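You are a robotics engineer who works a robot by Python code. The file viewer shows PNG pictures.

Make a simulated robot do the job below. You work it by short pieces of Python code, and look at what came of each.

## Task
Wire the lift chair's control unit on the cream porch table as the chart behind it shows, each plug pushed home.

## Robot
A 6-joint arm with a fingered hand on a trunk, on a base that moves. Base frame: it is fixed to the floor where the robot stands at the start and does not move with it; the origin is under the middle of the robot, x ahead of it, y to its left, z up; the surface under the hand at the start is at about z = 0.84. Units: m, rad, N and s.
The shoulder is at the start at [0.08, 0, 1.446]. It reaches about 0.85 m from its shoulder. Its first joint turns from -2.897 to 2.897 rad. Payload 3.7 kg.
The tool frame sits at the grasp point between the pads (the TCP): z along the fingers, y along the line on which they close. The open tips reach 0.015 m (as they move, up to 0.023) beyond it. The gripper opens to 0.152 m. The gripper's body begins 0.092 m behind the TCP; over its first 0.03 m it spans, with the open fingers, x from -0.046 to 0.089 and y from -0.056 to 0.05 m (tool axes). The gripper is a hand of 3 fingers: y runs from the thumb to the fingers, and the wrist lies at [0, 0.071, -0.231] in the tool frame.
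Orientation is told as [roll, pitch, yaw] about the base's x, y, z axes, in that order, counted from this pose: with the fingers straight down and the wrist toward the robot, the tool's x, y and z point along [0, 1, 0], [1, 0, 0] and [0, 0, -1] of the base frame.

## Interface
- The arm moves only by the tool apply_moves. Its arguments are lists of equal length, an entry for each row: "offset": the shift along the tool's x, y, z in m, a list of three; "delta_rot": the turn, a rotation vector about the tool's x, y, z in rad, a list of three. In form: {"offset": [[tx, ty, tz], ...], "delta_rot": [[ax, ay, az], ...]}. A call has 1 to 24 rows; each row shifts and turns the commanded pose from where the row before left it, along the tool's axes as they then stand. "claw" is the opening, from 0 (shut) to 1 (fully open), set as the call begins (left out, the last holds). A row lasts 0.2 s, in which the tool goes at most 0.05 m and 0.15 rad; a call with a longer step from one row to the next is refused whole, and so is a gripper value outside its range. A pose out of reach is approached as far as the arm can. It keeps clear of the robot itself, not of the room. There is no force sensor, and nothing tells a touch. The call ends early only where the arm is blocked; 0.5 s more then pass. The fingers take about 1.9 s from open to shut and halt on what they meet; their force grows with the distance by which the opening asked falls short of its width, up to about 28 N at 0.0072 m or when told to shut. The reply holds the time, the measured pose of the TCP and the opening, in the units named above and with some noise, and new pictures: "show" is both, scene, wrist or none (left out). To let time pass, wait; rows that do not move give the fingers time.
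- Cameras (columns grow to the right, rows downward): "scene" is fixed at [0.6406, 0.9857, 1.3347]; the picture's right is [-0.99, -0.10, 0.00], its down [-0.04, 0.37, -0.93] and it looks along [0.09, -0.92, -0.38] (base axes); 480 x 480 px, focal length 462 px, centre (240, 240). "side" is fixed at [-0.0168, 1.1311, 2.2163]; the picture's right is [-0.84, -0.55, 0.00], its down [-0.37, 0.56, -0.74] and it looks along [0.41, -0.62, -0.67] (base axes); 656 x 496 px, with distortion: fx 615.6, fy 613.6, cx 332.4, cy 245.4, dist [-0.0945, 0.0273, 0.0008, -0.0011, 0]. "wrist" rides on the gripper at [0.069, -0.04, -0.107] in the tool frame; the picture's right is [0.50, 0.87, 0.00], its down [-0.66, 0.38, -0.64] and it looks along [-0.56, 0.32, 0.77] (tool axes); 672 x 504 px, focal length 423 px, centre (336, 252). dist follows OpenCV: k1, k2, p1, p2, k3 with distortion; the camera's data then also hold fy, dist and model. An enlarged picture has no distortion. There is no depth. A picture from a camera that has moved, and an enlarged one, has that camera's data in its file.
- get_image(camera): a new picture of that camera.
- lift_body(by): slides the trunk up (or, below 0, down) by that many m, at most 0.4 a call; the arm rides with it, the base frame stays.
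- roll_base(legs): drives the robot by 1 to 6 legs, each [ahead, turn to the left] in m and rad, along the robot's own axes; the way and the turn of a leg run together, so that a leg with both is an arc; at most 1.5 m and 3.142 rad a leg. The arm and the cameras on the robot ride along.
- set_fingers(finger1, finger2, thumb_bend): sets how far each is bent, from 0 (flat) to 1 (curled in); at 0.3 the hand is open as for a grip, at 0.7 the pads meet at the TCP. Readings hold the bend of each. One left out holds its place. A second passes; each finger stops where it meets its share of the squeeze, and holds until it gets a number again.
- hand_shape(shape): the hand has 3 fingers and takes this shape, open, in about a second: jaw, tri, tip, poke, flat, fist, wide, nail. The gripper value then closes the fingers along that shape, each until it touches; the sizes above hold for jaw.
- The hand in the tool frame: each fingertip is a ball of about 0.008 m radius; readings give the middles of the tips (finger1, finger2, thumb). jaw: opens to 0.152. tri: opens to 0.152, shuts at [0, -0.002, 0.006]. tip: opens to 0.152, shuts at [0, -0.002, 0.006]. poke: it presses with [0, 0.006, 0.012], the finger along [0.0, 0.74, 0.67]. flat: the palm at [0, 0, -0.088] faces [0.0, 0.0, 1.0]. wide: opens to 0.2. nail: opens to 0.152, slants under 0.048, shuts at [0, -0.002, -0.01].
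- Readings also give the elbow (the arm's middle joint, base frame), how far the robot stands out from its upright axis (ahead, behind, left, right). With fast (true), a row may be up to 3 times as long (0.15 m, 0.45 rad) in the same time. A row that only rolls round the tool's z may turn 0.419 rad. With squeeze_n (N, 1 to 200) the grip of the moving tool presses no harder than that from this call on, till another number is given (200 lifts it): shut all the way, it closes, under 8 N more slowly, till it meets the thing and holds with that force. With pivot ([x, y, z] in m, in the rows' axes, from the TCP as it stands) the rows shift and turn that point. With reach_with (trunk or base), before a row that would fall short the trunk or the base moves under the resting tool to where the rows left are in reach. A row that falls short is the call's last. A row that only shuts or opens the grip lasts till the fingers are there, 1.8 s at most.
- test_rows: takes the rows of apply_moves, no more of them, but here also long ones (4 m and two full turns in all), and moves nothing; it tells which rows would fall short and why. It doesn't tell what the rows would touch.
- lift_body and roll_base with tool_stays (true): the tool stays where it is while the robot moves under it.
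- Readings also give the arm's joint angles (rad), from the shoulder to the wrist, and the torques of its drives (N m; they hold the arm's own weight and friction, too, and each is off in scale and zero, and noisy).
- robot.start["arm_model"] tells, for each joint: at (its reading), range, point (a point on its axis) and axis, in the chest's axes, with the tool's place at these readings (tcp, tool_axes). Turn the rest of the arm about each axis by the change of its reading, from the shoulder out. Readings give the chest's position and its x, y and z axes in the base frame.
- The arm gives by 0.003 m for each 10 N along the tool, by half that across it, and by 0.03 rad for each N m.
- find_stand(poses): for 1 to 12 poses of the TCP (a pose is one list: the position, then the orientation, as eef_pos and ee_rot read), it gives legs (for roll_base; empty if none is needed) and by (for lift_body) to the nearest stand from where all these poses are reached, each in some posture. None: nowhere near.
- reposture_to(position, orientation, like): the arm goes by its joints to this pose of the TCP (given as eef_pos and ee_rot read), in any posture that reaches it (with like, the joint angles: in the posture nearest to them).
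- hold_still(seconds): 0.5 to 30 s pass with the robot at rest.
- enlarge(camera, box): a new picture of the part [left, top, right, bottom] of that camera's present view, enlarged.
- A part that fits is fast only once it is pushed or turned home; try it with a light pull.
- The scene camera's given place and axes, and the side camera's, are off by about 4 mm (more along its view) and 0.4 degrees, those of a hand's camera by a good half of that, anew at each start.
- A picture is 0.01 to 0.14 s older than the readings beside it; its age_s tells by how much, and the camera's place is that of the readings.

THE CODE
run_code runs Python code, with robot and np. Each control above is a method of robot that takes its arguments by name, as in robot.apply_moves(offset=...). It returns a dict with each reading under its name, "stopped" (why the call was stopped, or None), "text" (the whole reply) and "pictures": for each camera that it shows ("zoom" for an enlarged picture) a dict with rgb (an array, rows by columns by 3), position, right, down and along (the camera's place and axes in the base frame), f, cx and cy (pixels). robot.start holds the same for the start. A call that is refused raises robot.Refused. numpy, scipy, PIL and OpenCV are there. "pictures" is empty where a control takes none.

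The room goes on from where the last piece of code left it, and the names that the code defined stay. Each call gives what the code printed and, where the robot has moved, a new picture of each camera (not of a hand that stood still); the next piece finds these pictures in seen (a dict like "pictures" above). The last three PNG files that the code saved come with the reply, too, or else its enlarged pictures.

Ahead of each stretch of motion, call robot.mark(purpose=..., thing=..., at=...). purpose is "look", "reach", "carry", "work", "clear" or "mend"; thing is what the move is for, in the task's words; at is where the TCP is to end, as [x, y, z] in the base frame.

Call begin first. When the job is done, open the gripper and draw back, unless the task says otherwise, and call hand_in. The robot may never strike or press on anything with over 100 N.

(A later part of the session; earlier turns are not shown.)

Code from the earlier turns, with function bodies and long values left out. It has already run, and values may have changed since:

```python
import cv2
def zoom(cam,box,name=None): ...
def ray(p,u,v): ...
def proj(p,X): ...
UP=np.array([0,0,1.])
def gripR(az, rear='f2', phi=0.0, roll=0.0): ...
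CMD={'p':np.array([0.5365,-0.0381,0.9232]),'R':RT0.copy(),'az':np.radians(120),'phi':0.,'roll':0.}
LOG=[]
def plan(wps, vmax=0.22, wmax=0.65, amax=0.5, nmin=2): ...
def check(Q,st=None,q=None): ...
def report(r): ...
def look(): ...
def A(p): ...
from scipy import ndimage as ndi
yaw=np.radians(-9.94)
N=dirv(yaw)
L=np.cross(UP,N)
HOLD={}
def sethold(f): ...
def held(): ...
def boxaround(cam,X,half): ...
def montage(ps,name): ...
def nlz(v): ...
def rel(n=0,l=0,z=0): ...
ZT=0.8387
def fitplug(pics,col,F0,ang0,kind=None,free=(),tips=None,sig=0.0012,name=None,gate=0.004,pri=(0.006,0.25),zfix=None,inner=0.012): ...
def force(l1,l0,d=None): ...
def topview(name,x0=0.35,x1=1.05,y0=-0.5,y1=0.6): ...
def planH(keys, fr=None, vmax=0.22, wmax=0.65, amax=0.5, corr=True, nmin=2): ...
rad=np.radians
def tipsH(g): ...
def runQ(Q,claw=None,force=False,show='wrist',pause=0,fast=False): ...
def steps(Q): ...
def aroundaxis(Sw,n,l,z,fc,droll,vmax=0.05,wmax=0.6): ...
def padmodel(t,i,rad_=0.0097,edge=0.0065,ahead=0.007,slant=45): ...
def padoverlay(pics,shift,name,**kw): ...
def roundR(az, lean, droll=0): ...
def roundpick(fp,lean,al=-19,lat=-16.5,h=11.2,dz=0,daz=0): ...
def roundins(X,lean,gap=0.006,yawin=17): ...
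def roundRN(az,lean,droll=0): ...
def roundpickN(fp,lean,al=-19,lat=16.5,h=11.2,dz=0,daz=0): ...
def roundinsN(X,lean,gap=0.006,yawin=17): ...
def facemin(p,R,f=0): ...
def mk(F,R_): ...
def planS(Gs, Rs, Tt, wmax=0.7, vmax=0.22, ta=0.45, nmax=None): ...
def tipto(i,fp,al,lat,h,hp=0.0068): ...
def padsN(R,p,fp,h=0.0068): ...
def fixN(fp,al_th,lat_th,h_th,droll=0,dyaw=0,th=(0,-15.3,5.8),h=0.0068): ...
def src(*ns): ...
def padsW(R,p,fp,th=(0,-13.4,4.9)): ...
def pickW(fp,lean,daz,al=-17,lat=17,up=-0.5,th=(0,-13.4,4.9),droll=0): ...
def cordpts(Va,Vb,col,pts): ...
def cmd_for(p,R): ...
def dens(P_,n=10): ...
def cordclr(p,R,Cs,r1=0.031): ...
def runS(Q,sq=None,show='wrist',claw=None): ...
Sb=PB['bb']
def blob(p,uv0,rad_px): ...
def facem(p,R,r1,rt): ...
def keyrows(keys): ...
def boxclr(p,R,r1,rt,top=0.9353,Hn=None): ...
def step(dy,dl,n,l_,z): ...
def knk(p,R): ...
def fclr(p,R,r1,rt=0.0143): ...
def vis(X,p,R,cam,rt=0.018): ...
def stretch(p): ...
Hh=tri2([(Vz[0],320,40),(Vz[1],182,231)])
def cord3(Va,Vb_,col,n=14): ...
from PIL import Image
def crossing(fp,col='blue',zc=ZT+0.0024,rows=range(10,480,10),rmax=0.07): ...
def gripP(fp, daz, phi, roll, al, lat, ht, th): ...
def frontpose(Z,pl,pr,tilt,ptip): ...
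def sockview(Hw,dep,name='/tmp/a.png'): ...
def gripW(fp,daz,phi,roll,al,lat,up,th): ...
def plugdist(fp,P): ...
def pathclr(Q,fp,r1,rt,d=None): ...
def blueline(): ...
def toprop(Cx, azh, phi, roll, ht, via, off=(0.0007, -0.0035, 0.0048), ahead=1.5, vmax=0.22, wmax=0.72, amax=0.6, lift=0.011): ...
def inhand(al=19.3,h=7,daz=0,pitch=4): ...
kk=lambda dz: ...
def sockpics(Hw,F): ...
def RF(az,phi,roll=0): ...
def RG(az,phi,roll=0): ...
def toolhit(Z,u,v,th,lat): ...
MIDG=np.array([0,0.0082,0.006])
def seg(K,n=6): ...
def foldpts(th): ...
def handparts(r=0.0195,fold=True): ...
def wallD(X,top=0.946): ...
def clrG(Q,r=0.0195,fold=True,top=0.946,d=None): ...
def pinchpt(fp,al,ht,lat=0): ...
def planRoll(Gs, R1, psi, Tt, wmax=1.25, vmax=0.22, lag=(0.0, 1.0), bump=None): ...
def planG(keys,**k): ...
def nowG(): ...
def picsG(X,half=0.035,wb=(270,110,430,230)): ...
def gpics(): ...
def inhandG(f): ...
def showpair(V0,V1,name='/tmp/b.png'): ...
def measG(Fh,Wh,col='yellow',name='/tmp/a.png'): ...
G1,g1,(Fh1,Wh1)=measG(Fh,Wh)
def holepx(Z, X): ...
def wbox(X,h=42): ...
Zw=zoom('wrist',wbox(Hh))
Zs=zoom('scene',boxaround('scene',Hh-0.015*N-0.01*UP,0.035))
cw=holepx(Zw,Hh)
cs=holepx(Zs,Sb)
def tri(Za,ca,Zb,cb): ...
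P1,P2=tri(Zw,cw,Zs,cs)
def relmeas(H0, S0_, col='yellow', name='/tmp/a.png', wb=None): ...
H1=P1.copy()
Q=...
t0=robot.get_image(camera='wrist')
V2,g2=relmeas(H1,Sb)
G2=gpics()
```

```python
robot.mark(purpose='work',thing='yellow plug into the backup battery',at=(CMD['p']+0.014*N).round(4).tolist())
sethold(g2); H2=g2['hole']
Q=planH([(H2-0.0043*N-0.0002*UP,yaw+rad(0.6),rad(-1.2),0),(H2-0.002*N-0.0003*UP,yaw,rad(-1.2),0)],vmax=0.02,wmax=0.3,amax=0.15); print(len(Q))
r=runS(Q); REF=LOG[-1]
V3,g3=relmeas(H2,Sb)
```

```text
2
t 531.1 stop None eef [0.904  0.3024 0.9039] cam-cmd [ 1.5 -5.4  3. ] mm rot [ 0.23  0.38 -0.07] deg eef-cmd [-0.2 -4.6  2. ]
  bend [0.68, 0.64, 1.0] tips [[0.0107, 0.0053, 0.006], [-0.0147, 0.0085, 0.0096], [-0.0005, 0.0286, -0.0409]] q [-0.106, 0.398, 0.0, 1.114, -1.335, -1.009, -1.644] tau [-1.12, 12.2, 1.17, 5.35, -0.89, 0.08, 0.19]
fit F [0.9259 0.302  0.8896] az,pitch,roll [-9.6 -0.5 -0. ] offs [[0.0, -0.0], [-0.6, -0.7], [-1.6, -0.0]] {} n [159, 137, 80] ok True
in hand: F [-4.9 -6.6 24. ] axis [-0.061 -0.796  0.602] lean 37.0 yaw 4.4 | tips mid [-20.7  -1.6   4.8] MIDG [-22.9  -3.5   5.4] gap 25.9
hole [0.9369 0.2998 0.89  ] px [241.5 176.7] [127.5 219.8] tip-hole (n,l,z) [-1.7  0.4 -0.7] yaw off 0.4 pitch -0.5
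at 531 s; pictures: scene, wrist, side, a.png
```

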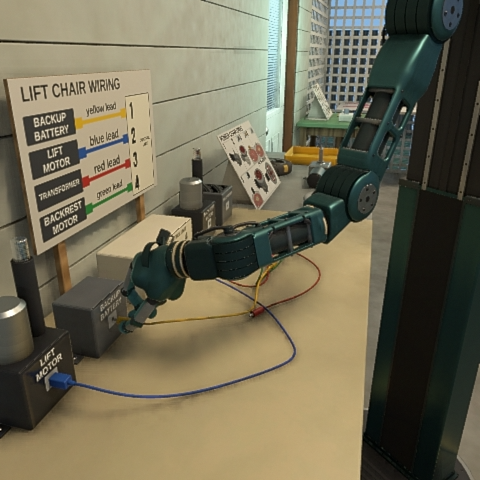

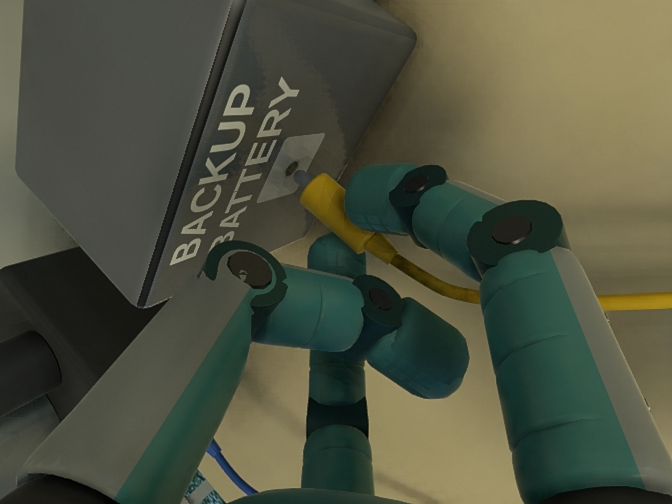

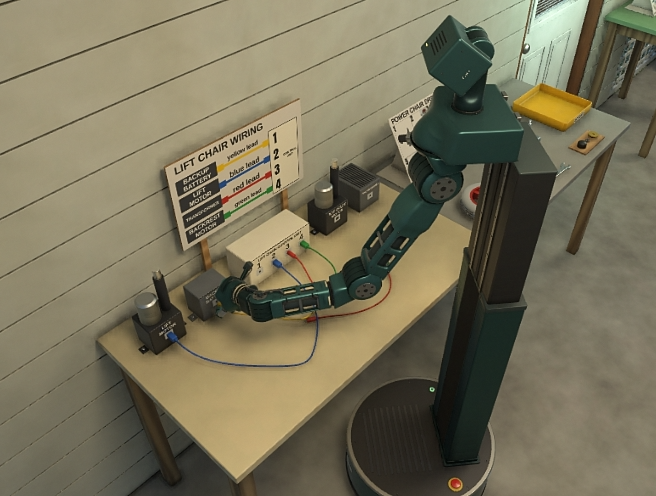

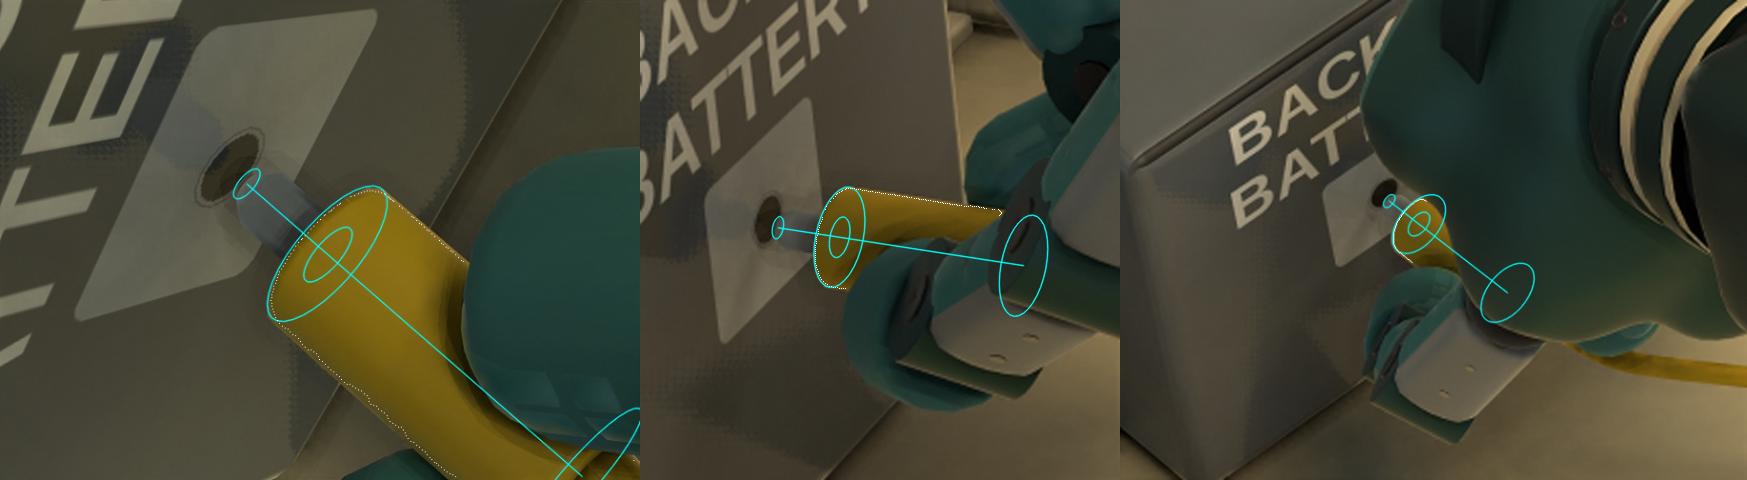

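```python
H3=g3['hole']; sethold(g3)
Q=plan([rel(2.0,-0.4,0.6),rel(11,-0.4,0.6)],vmax=0.02,amax=0.15); print(len(Q))
r=runS(Q); force(LOG[-1],REF)
def depthmeas(H0,S0_,col='yellow',name='/tmp/a.png',dep=6):
    V=[zoom('wrist',wbox(H0-0.008*N,54)),zoom('scene',boxaround('scene',H0-0.016*N,0.032)),zoom('side',boxaround('side',H0-0.016*N,0.04))]
    g=fitplug(V,col,H0+(dep-9.4)/1000*N,(yaw,0,0),name=name); inhandG(g); o=g['offs'][1]; Fs=g['F']-o[0]*V[1]['right']-o[1]*V[1]['down']
    P_,Ps=tri(V[0],proj(A(V[0]),g['F']),V[1],proj(A(V[1]),Fs)); print('F-hole wrist',nlz(g['F']-H0).round(1),'scene',nlz(Ps-S0_).round(1),'yaw off %.1f pitch %.1f'%(np.degrees(g['ang'][0]-yaw),np.degrees(g['ang'][1])))
    Image.fromarray(np.hstack([cv2.resize(stretch(Z),(Z['rgb'].shape[1]*640//Z['rgb'].shape[0],640),interpolation=cv2.INTER_CUBIC) for Z in V[:2]])).save('/tmp/b.png'); return V,g
V4,g4=depthmeas(H3,Sb)
```

```text
4
t 532.4 stop None eef [0.9152 0.3013 0.9053] cam-cmd [-0.1 -4.7  3.3] mm rot [ 0.2   0.41 -0.08] deg eef-cmd [ 0.2 -3.4  2.8]
  bend [0.68, 0.67, 1.0] tips [[0.0102, 0.006, 0.0055], [-0.0108, 0.0057, 0.007], [-0.0005, 0.0279, -0.0422]] q [-0.087, 0.421, 0.0, 1.077, -1.34, -0.988, -1.635] tau [-0.25, 12.57, 1.25, 5.61, -0.84, 0.05, 0.09]
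dtau [ 0.87  0.37  0.26  0.05 -0.03 -0.1 ] per N along n [ 0.329  0.294  0.118 -0.117  0.028  0.004] F(n,l,z) [ 1.1 -0.4 -0.6] n only 0.4
fit F [0.9155 0.312  0.8736] az,pitch,roll [22.8  0.4 -0. ] offs [[0.0, -0.0], [1.1, 0.9], [-1.2, -2.1]] {} n [0, 175, 238] ok False
in hand: F [-11.8  20.8  24.5] axis [-0.585 -0.655  0.478] lean 28.5 yaw 41.8 | tips mid [ -5.6 -10.   23.7] MIDG [-7.5 -9.  22.5] gap 21.1
F-hole wrist [-23.1   8.4 -16.6] scene [-23.   10.9 -13.3] yaw off 32.7 pitch 0.4
at 532 s; pictures: scene, wrist, side, a.png, b.png
```

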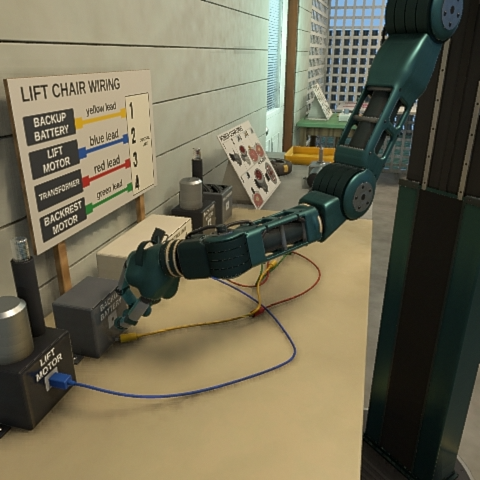

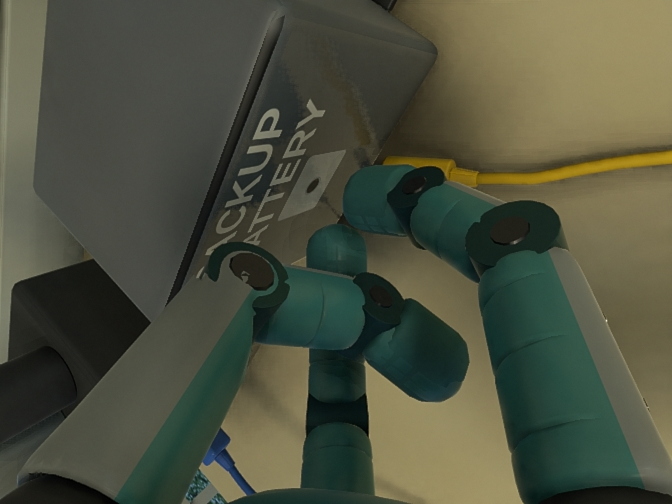

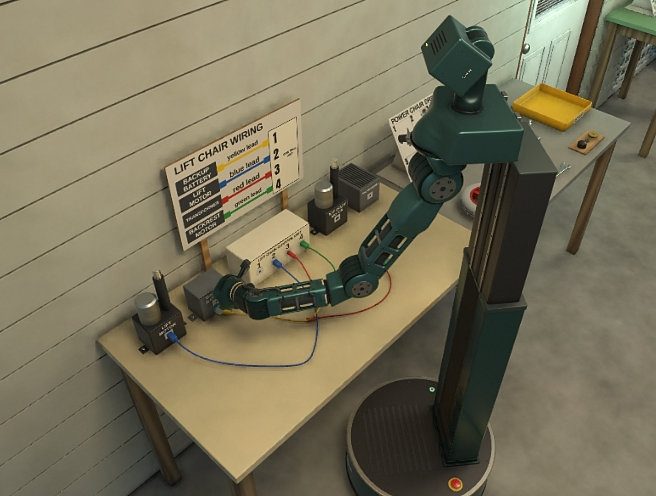

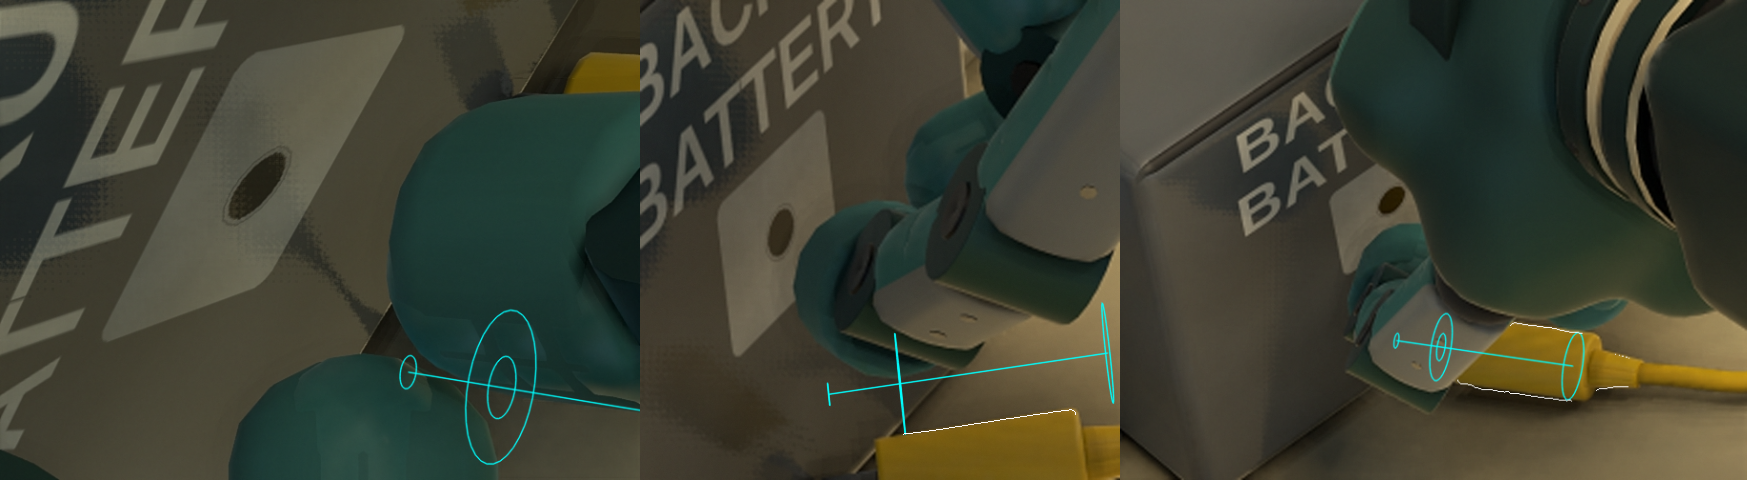

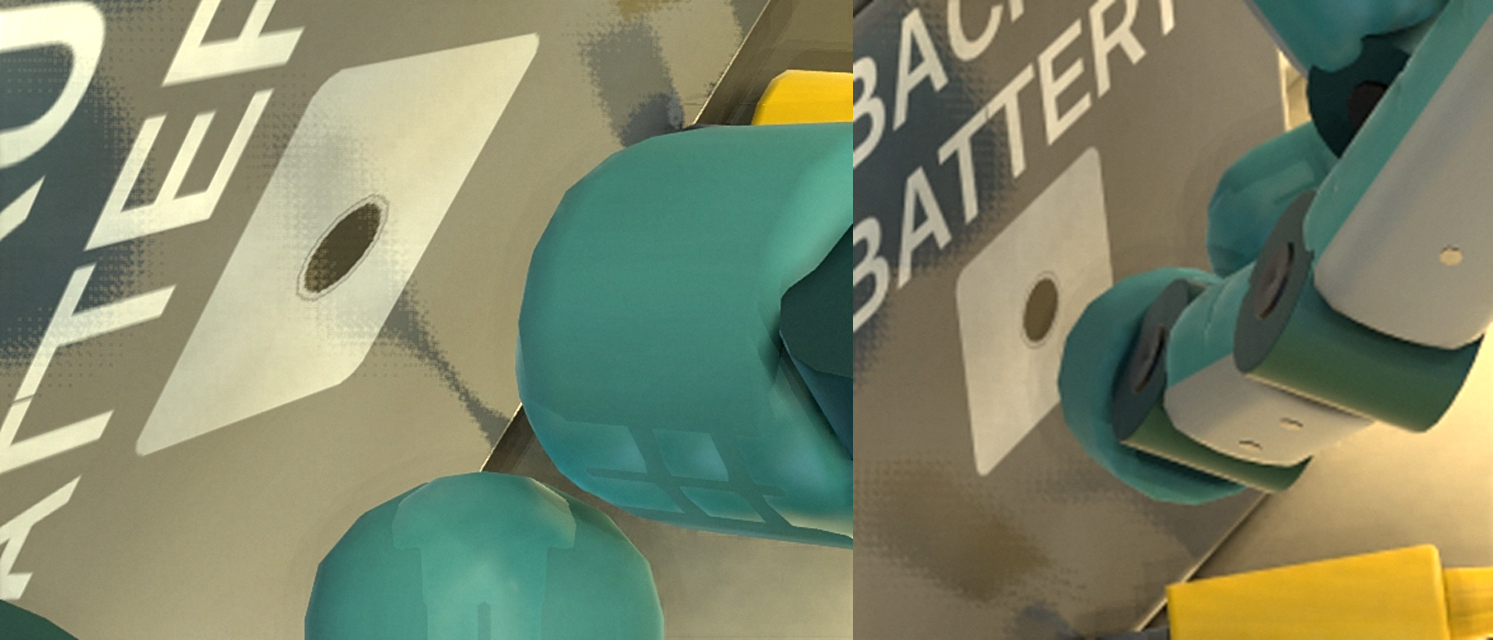

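```python
Xb=np.array([0.914,0.296,0.8455]); pw=look()
V=[zoom('scene',boxaround('scene',Xb,0.035)),zoom('side',boxaround('side',Xb,0.04)),zoom('wrist',(370,120,510,225))]
fB=fitplug(V,'yellow',np.array([0.927,0.300,ZT+0.0068]),(rad(22),0,0),zfix=ZT+0.0068,name='/tmp/a.png')
print(nlz(fB['tip']-Hh)); topview('/tmp/b.png')
```

```text
cam-cmd [-0.1 -4.7  3.3] rot [ 0.2   0.41 -0.08]
fit F [0.9278 0.2956 0.8457] az,pitch,roll [23.3 -0.1 -0. ] offs [[0.0, 0.0], [-0.5, 0.3], [0.3, -1.2]] {} n [132, 181, 151] ok True
[  0.7036   0.5585 -43.3589]
at 532 s; pictures: a.png, b.png
```

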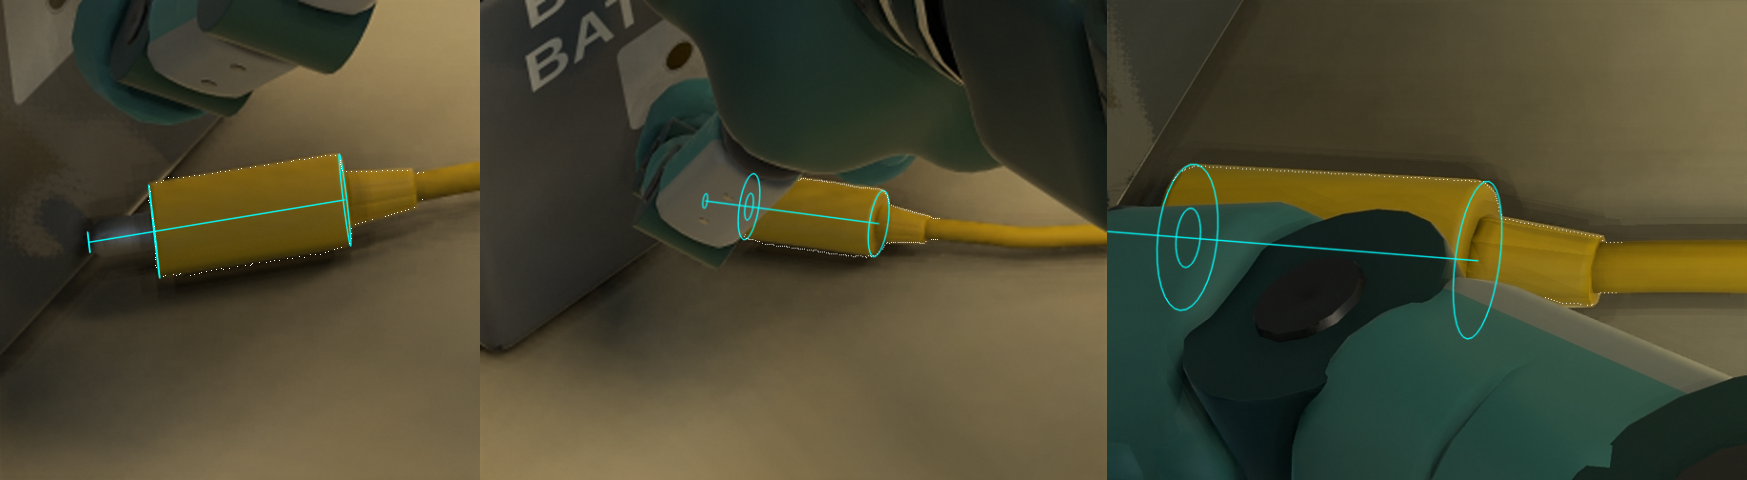

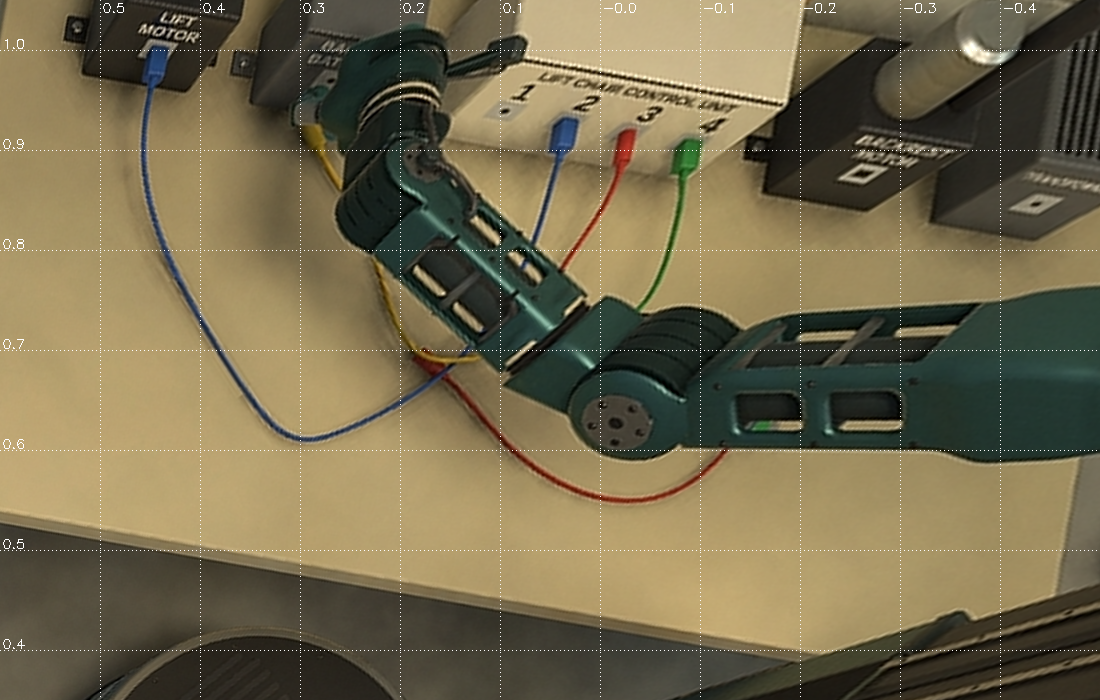

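```python
Rp=RG(19,39.7); Mp=np.array([0.9098,0.2979,0.8571])+RG(18,39.7)@MIDG+np.array([0.0003,-0.0034,0])
robot.mark(purpose='mend',thing='yellow plug (battery end)',at=(Mp-Rp@MIDG).round(4).tolist())
X0=CMD['p']+CMD['R']@MIDG
Q=planG([(X0-0.008*N-0.007*UP+0.35*((Mp-X0)@L)*L,3,38,0),(Mp+0.016*UP-0.001*N,17,39.5,0),(Mp+0.006*UP,19,39.7,0),(Mp,19,39.7,0)],corr=False,vmax=0.06,wmax=0.62,amax=0.25)
print(len(Q),check(Q),steps(Q)); clrG(Q,r=0.0195)
for k in Q: print(nlz(k[:3]+gripR(k[3],'f2',k[4],k[5])@MIDG-Mp).round(1))
r=robot.set_fingers(finger1=0.643,finger2=0.643); report(r); REF=LOG[-1]
r=runS(Q,sq=200); 
V=picsG(Mp); f_=fitplug(V,'yellow',fB['F'],fB['ang'],name='/tmp/a.png'); tipsH(f_)
```

```text
8 {'n': 8, 'margin': 1.048, 'err': 0.0, 'jump': 0.19, 'q': array([ 0.15,  0.21,  1.17, -1.59, -0.19, -1.52])} (np.float64(0.0105), np.float64(0.109))
f wall min 9 (row 6) end 9 | table min 1 end 1
th wall min 15 (row 6) end 15 | table min 34 end 34
body wall min 32 (row 7) end 32 | table min 57 end 57
cam wall min 18 (row 7) end 18 | table min 118 end 118
wr wall min 43 (row 7) end 43 | table min 67 end 67
[ 0.4 11.8 45.3]
[-3.6 10.3 43.3]
[-5.6  8.4 39.6]
[-4.7  5.7 33.5]
[-2.5  1.9 24.1]
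[-0.7 -0.  13.9]
[0.  0.  3.9]
[ 0.  0. -0.]
t 533.6 stop None eef [0.9151 0.3014 0.9053] eef-cmd [ 0.1 -3.3  2.8]
  bend [0.64, 0.64, 0.99] tips [[0.0166, 0.0094, 0.0057], [-0.017, 0.01, 0.0061], [0.0006, 0.0294, -0.041]] q [-0.087, 0.421, 0.0, 1.079, -1.34, -0.99, -1.635] tau [-0.35, 12.3, 1.01, 5.96, -0.93, 0.03, 0.08]
t 535.7 stop None eef [0.9089 0.2901 0.8604] cam-cmd [ 1.2 -5.   3.8] mm rot [0.07 0.27 0.12] deg eef-cmd [-1.2 -4.4  3.3]
  bend [0.64, 0.64, 1.0] tips [[0.0166, 0.0094, 0.0057], [-0.017, 0.01, 0.0061], [-0.0002, 0.0295, -0.0398]] q [0.15, 0.195, 0.0, 1.213, -1.447, -0.19, -1.658] tau [-0.14, 8.75, 1.3, 3.98, -0.3, 0.1, 0.11]
fit F [0.9276 0.2965 0.8466] az,pitch,roll [22.7  0.4  0. ] offs [[0.0, 0.0], [-0.4, -0.6], [-0.8, 0.1]] {} n [167, 135, 131] ok True
f1 [-22.3 -16.5   3.9] over table 11.7
f2 [-20.5  17.1   3.3] over table 11.1
at 536 s; pictures: scene, wrist, side, a.png
```

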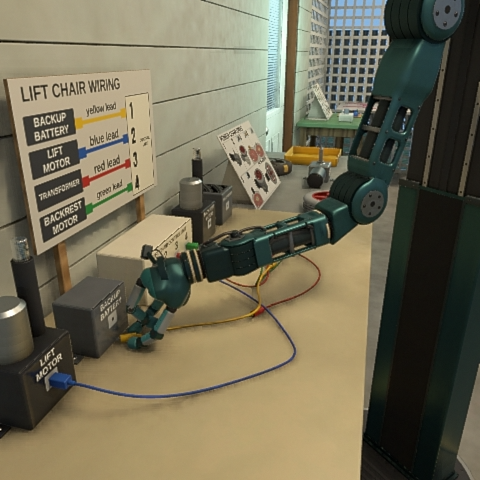

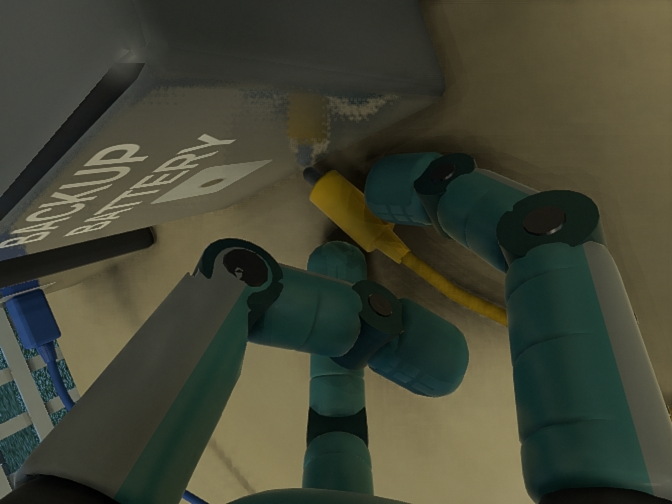

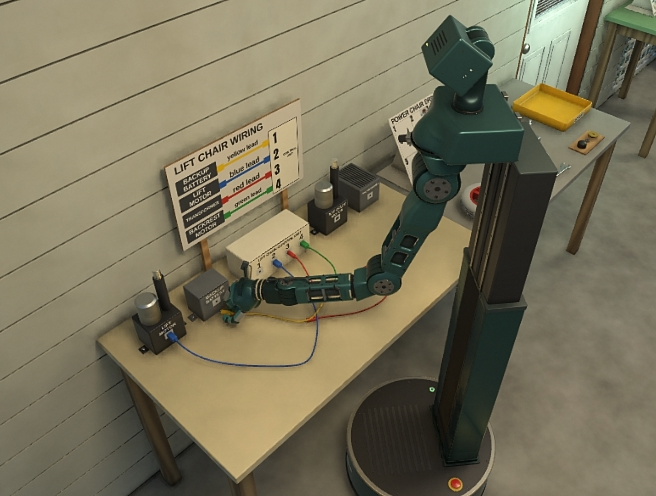

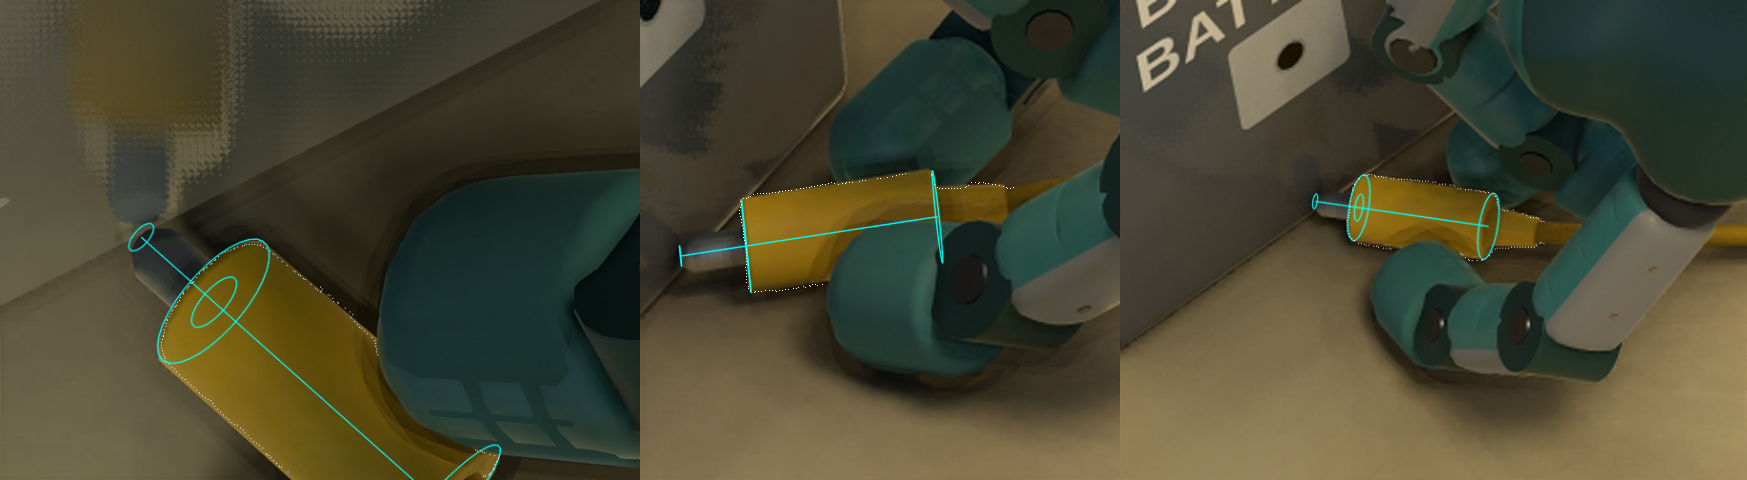

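```python
REF=LOG[-1]
r=robot.set_fingers(finger1=0.685,finger2=0.685); report(r); pw=look(); force(LOG[-1],REF)
G0=gpics(); g0=fitplug(G0,'yellow',f_['F'],f_['ang'],name='/tmp/a.png'); Fh,Wh=inhandG(g0); tipsH(g0); showpair(G1,G0)
```

```text
t 536.9 stop None eef [0.9084 0.2902 0.8606] eef-cmd [-1.7 -4.3  3.5]
  bend [0.66, 0.66, 1.0] tips [[0.012, 0.007, 0.0065], [-0.0129, 0.0079, 0.008], [-0.0002, 0.0295, -0.0398]] q [0.15, 0.194, 0.0, 1.215, -1.443, -0.188, -1.66] tau [-0.09, 8.03, 1.14, 3.84, -0.25, 0.06, 0.09]
cam-cmd [ 0.7 -4.9  3.9] rot [0.13 0.27 0.13]
dtau [ 0.05 -0.72 -0.14  0.05 -0.04 -0.02] per N along n [ 0.324  0.413  0.161 -0.069 -0.096 -0.047] F(n,l,z) [-1.4 -0.9  0.4] n only -0.2
fit F [0.9284 0.2993 0.8466] az,pitch,roll [22.1  0.4  0. ] offs [[0.0, 0.0], [-0.2, -0.5], [-1.0, 0.1]] {} n [131, 177, 158] ok True
in hand: F [-3.3 -6.1 23.8] axis [-0.052 -0.775  0.629] lean 39.0 yaw 3.8 | tips mid [-21.   -1.8   4.3] MIDG [-22.4  -2.2   4.8] gap 25.0
f1 [-21.8 -14.2   5.1] over table 12.8
f2 [-20.3  10.6   3.5] over table 11.2
at 537 s; pictures: scene, wrist, side, a.png, b.png
```

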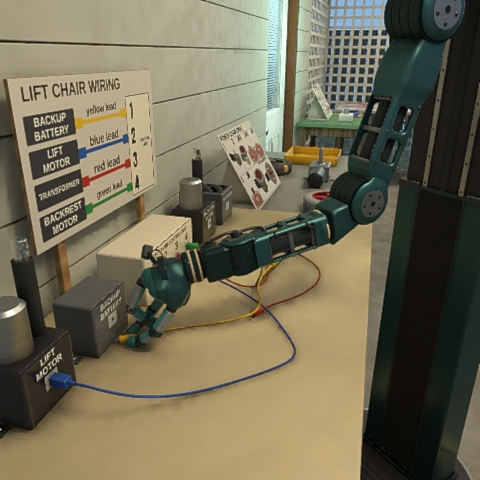

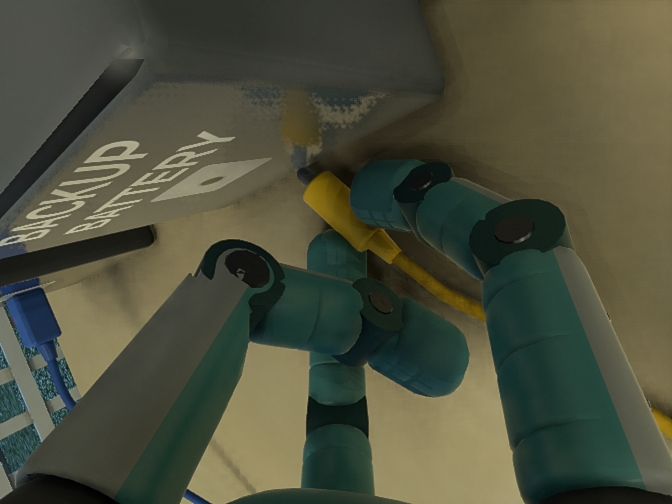

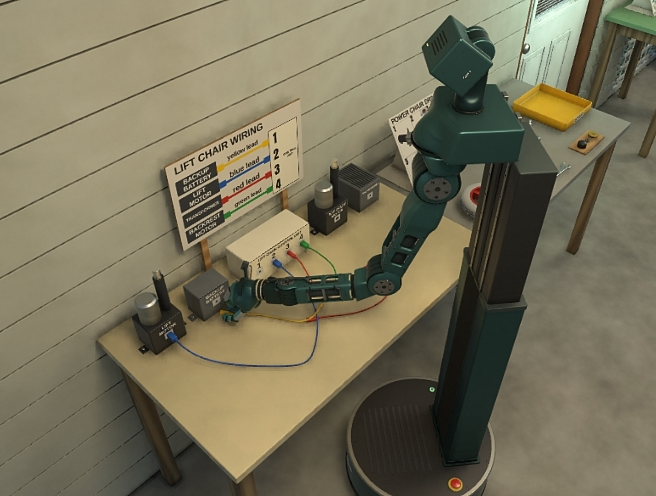

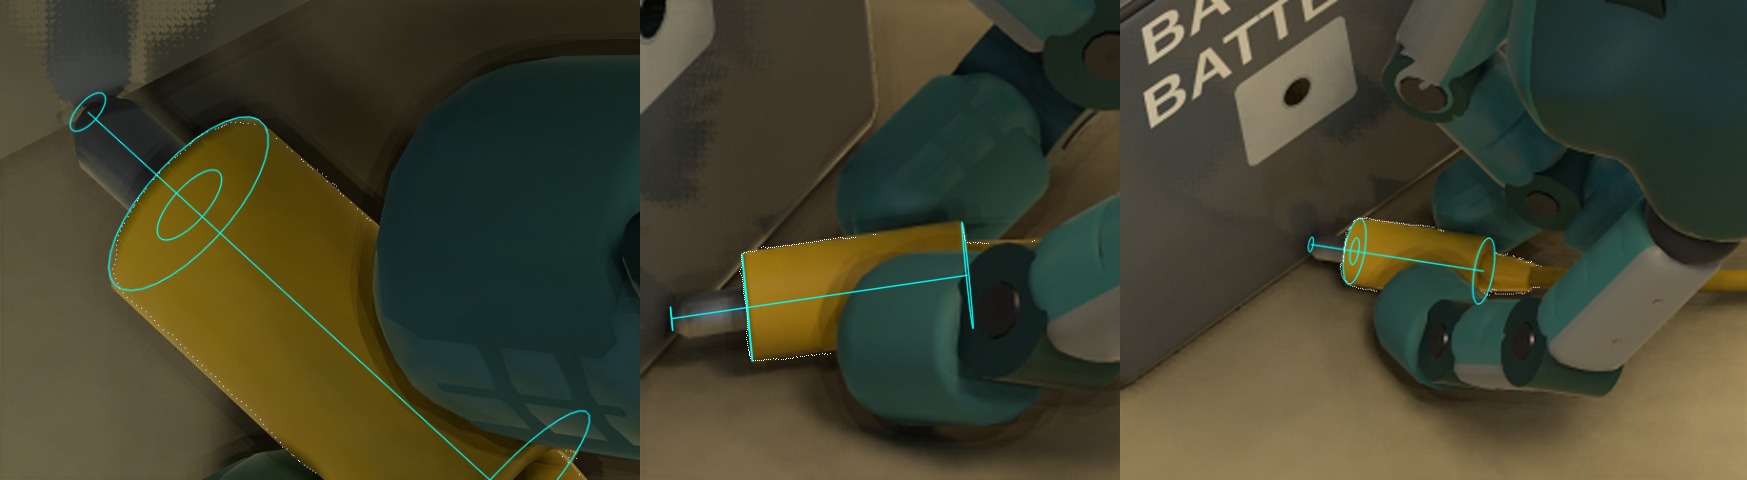

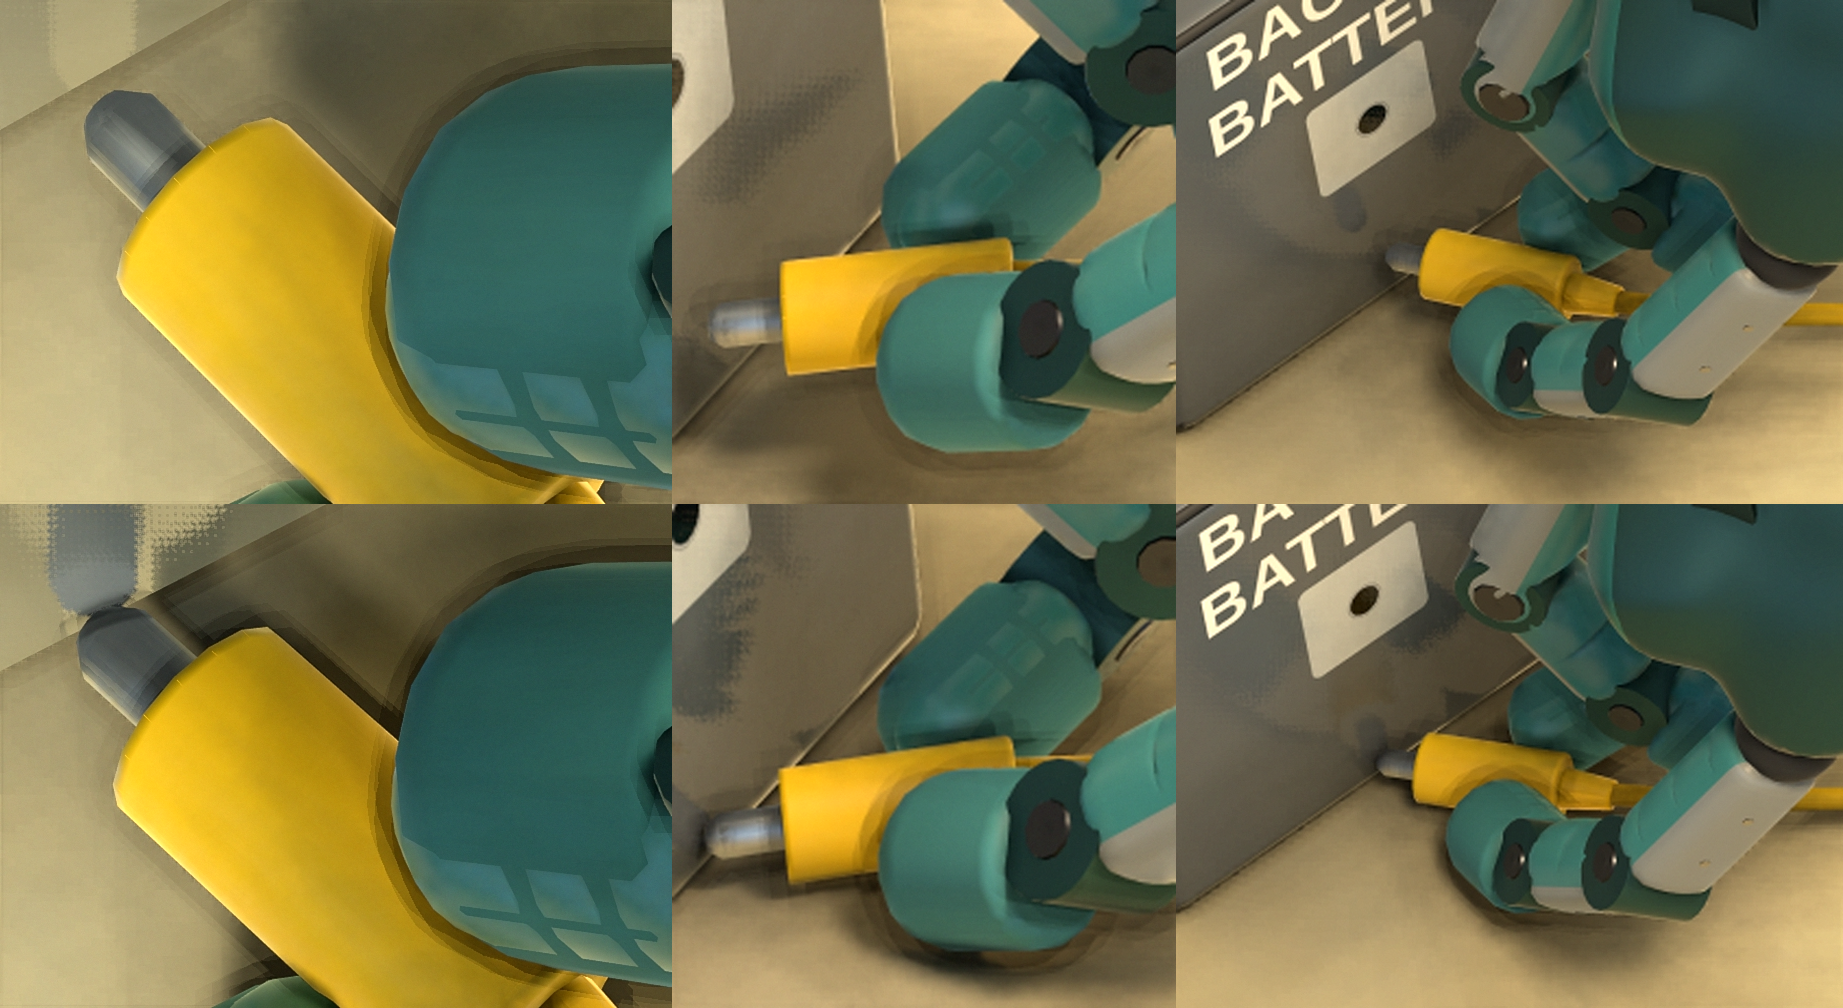

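```python
r=robot.set_fingers(finger1=0.755,finger2=0.755); report(r); pw=look(); force(LOG[-1],REF)
G1=gpics(); g1=fitplug(G1,'yellow',g0['F'],g0['ang'],name='/tmp/a.png'); Fh,Wh=inhandG(g1); tipsH(g1); showpair(G0,G1)
```

```text
t 537.9 stop None eef [0.9085 0.2903 0.8599] eef-cmd [-1.6 -4.2  2.8]
  bend [0.67, 0.66, 1.0] tips [[0.0121, 0.0076, 0.0059], [-0.0118, 0.0071, 0.0073], [-0.0002, 0.0295, -0.0398]] q [0.15, 0.195, 0.0, 1.213, -1.445, -0.19, -1.658] tau [0.17, 8.03, 1.01, 5.05, -0.32, -0.11, -0.09]
cam-cmd [ 0.8 -4.8  3.3] rot [0.07 0.32 0.11]
dtau [ 0.31 -0.72  1.07 -0.02 -0.21 -0.2 ] per N along n [ 0.324  0.413  0.162 -0.069 -0.096 -0.046] F(n,l,z) [-5.3 -4.1  5.1] n only 1.8
fit F [0.9284 0.2993 0.8465] az,pitch,roll [21.7  0.7  0. ] offs [[0.0, 0.0], [-0.3, -0.3], [-0.7, 0.4]] {} n [152, 183, 154] ok True
in hand: F [-3.3 -6.4 23.3] axis [-0.046 -0.78   0.625] lean 38.6 yaw 3.4 | tips mid [-21.3  -2.5   4.5] MIDG [-22.3  -2.3   4.4] gap 23.9
f1 [-22.5 -14.4   4.8] over table 12.3
f2 [-20.1   9.5   4.1] over table 11.6
at 538 s; pictures: scene, wrist, side, a.png, b.png
```

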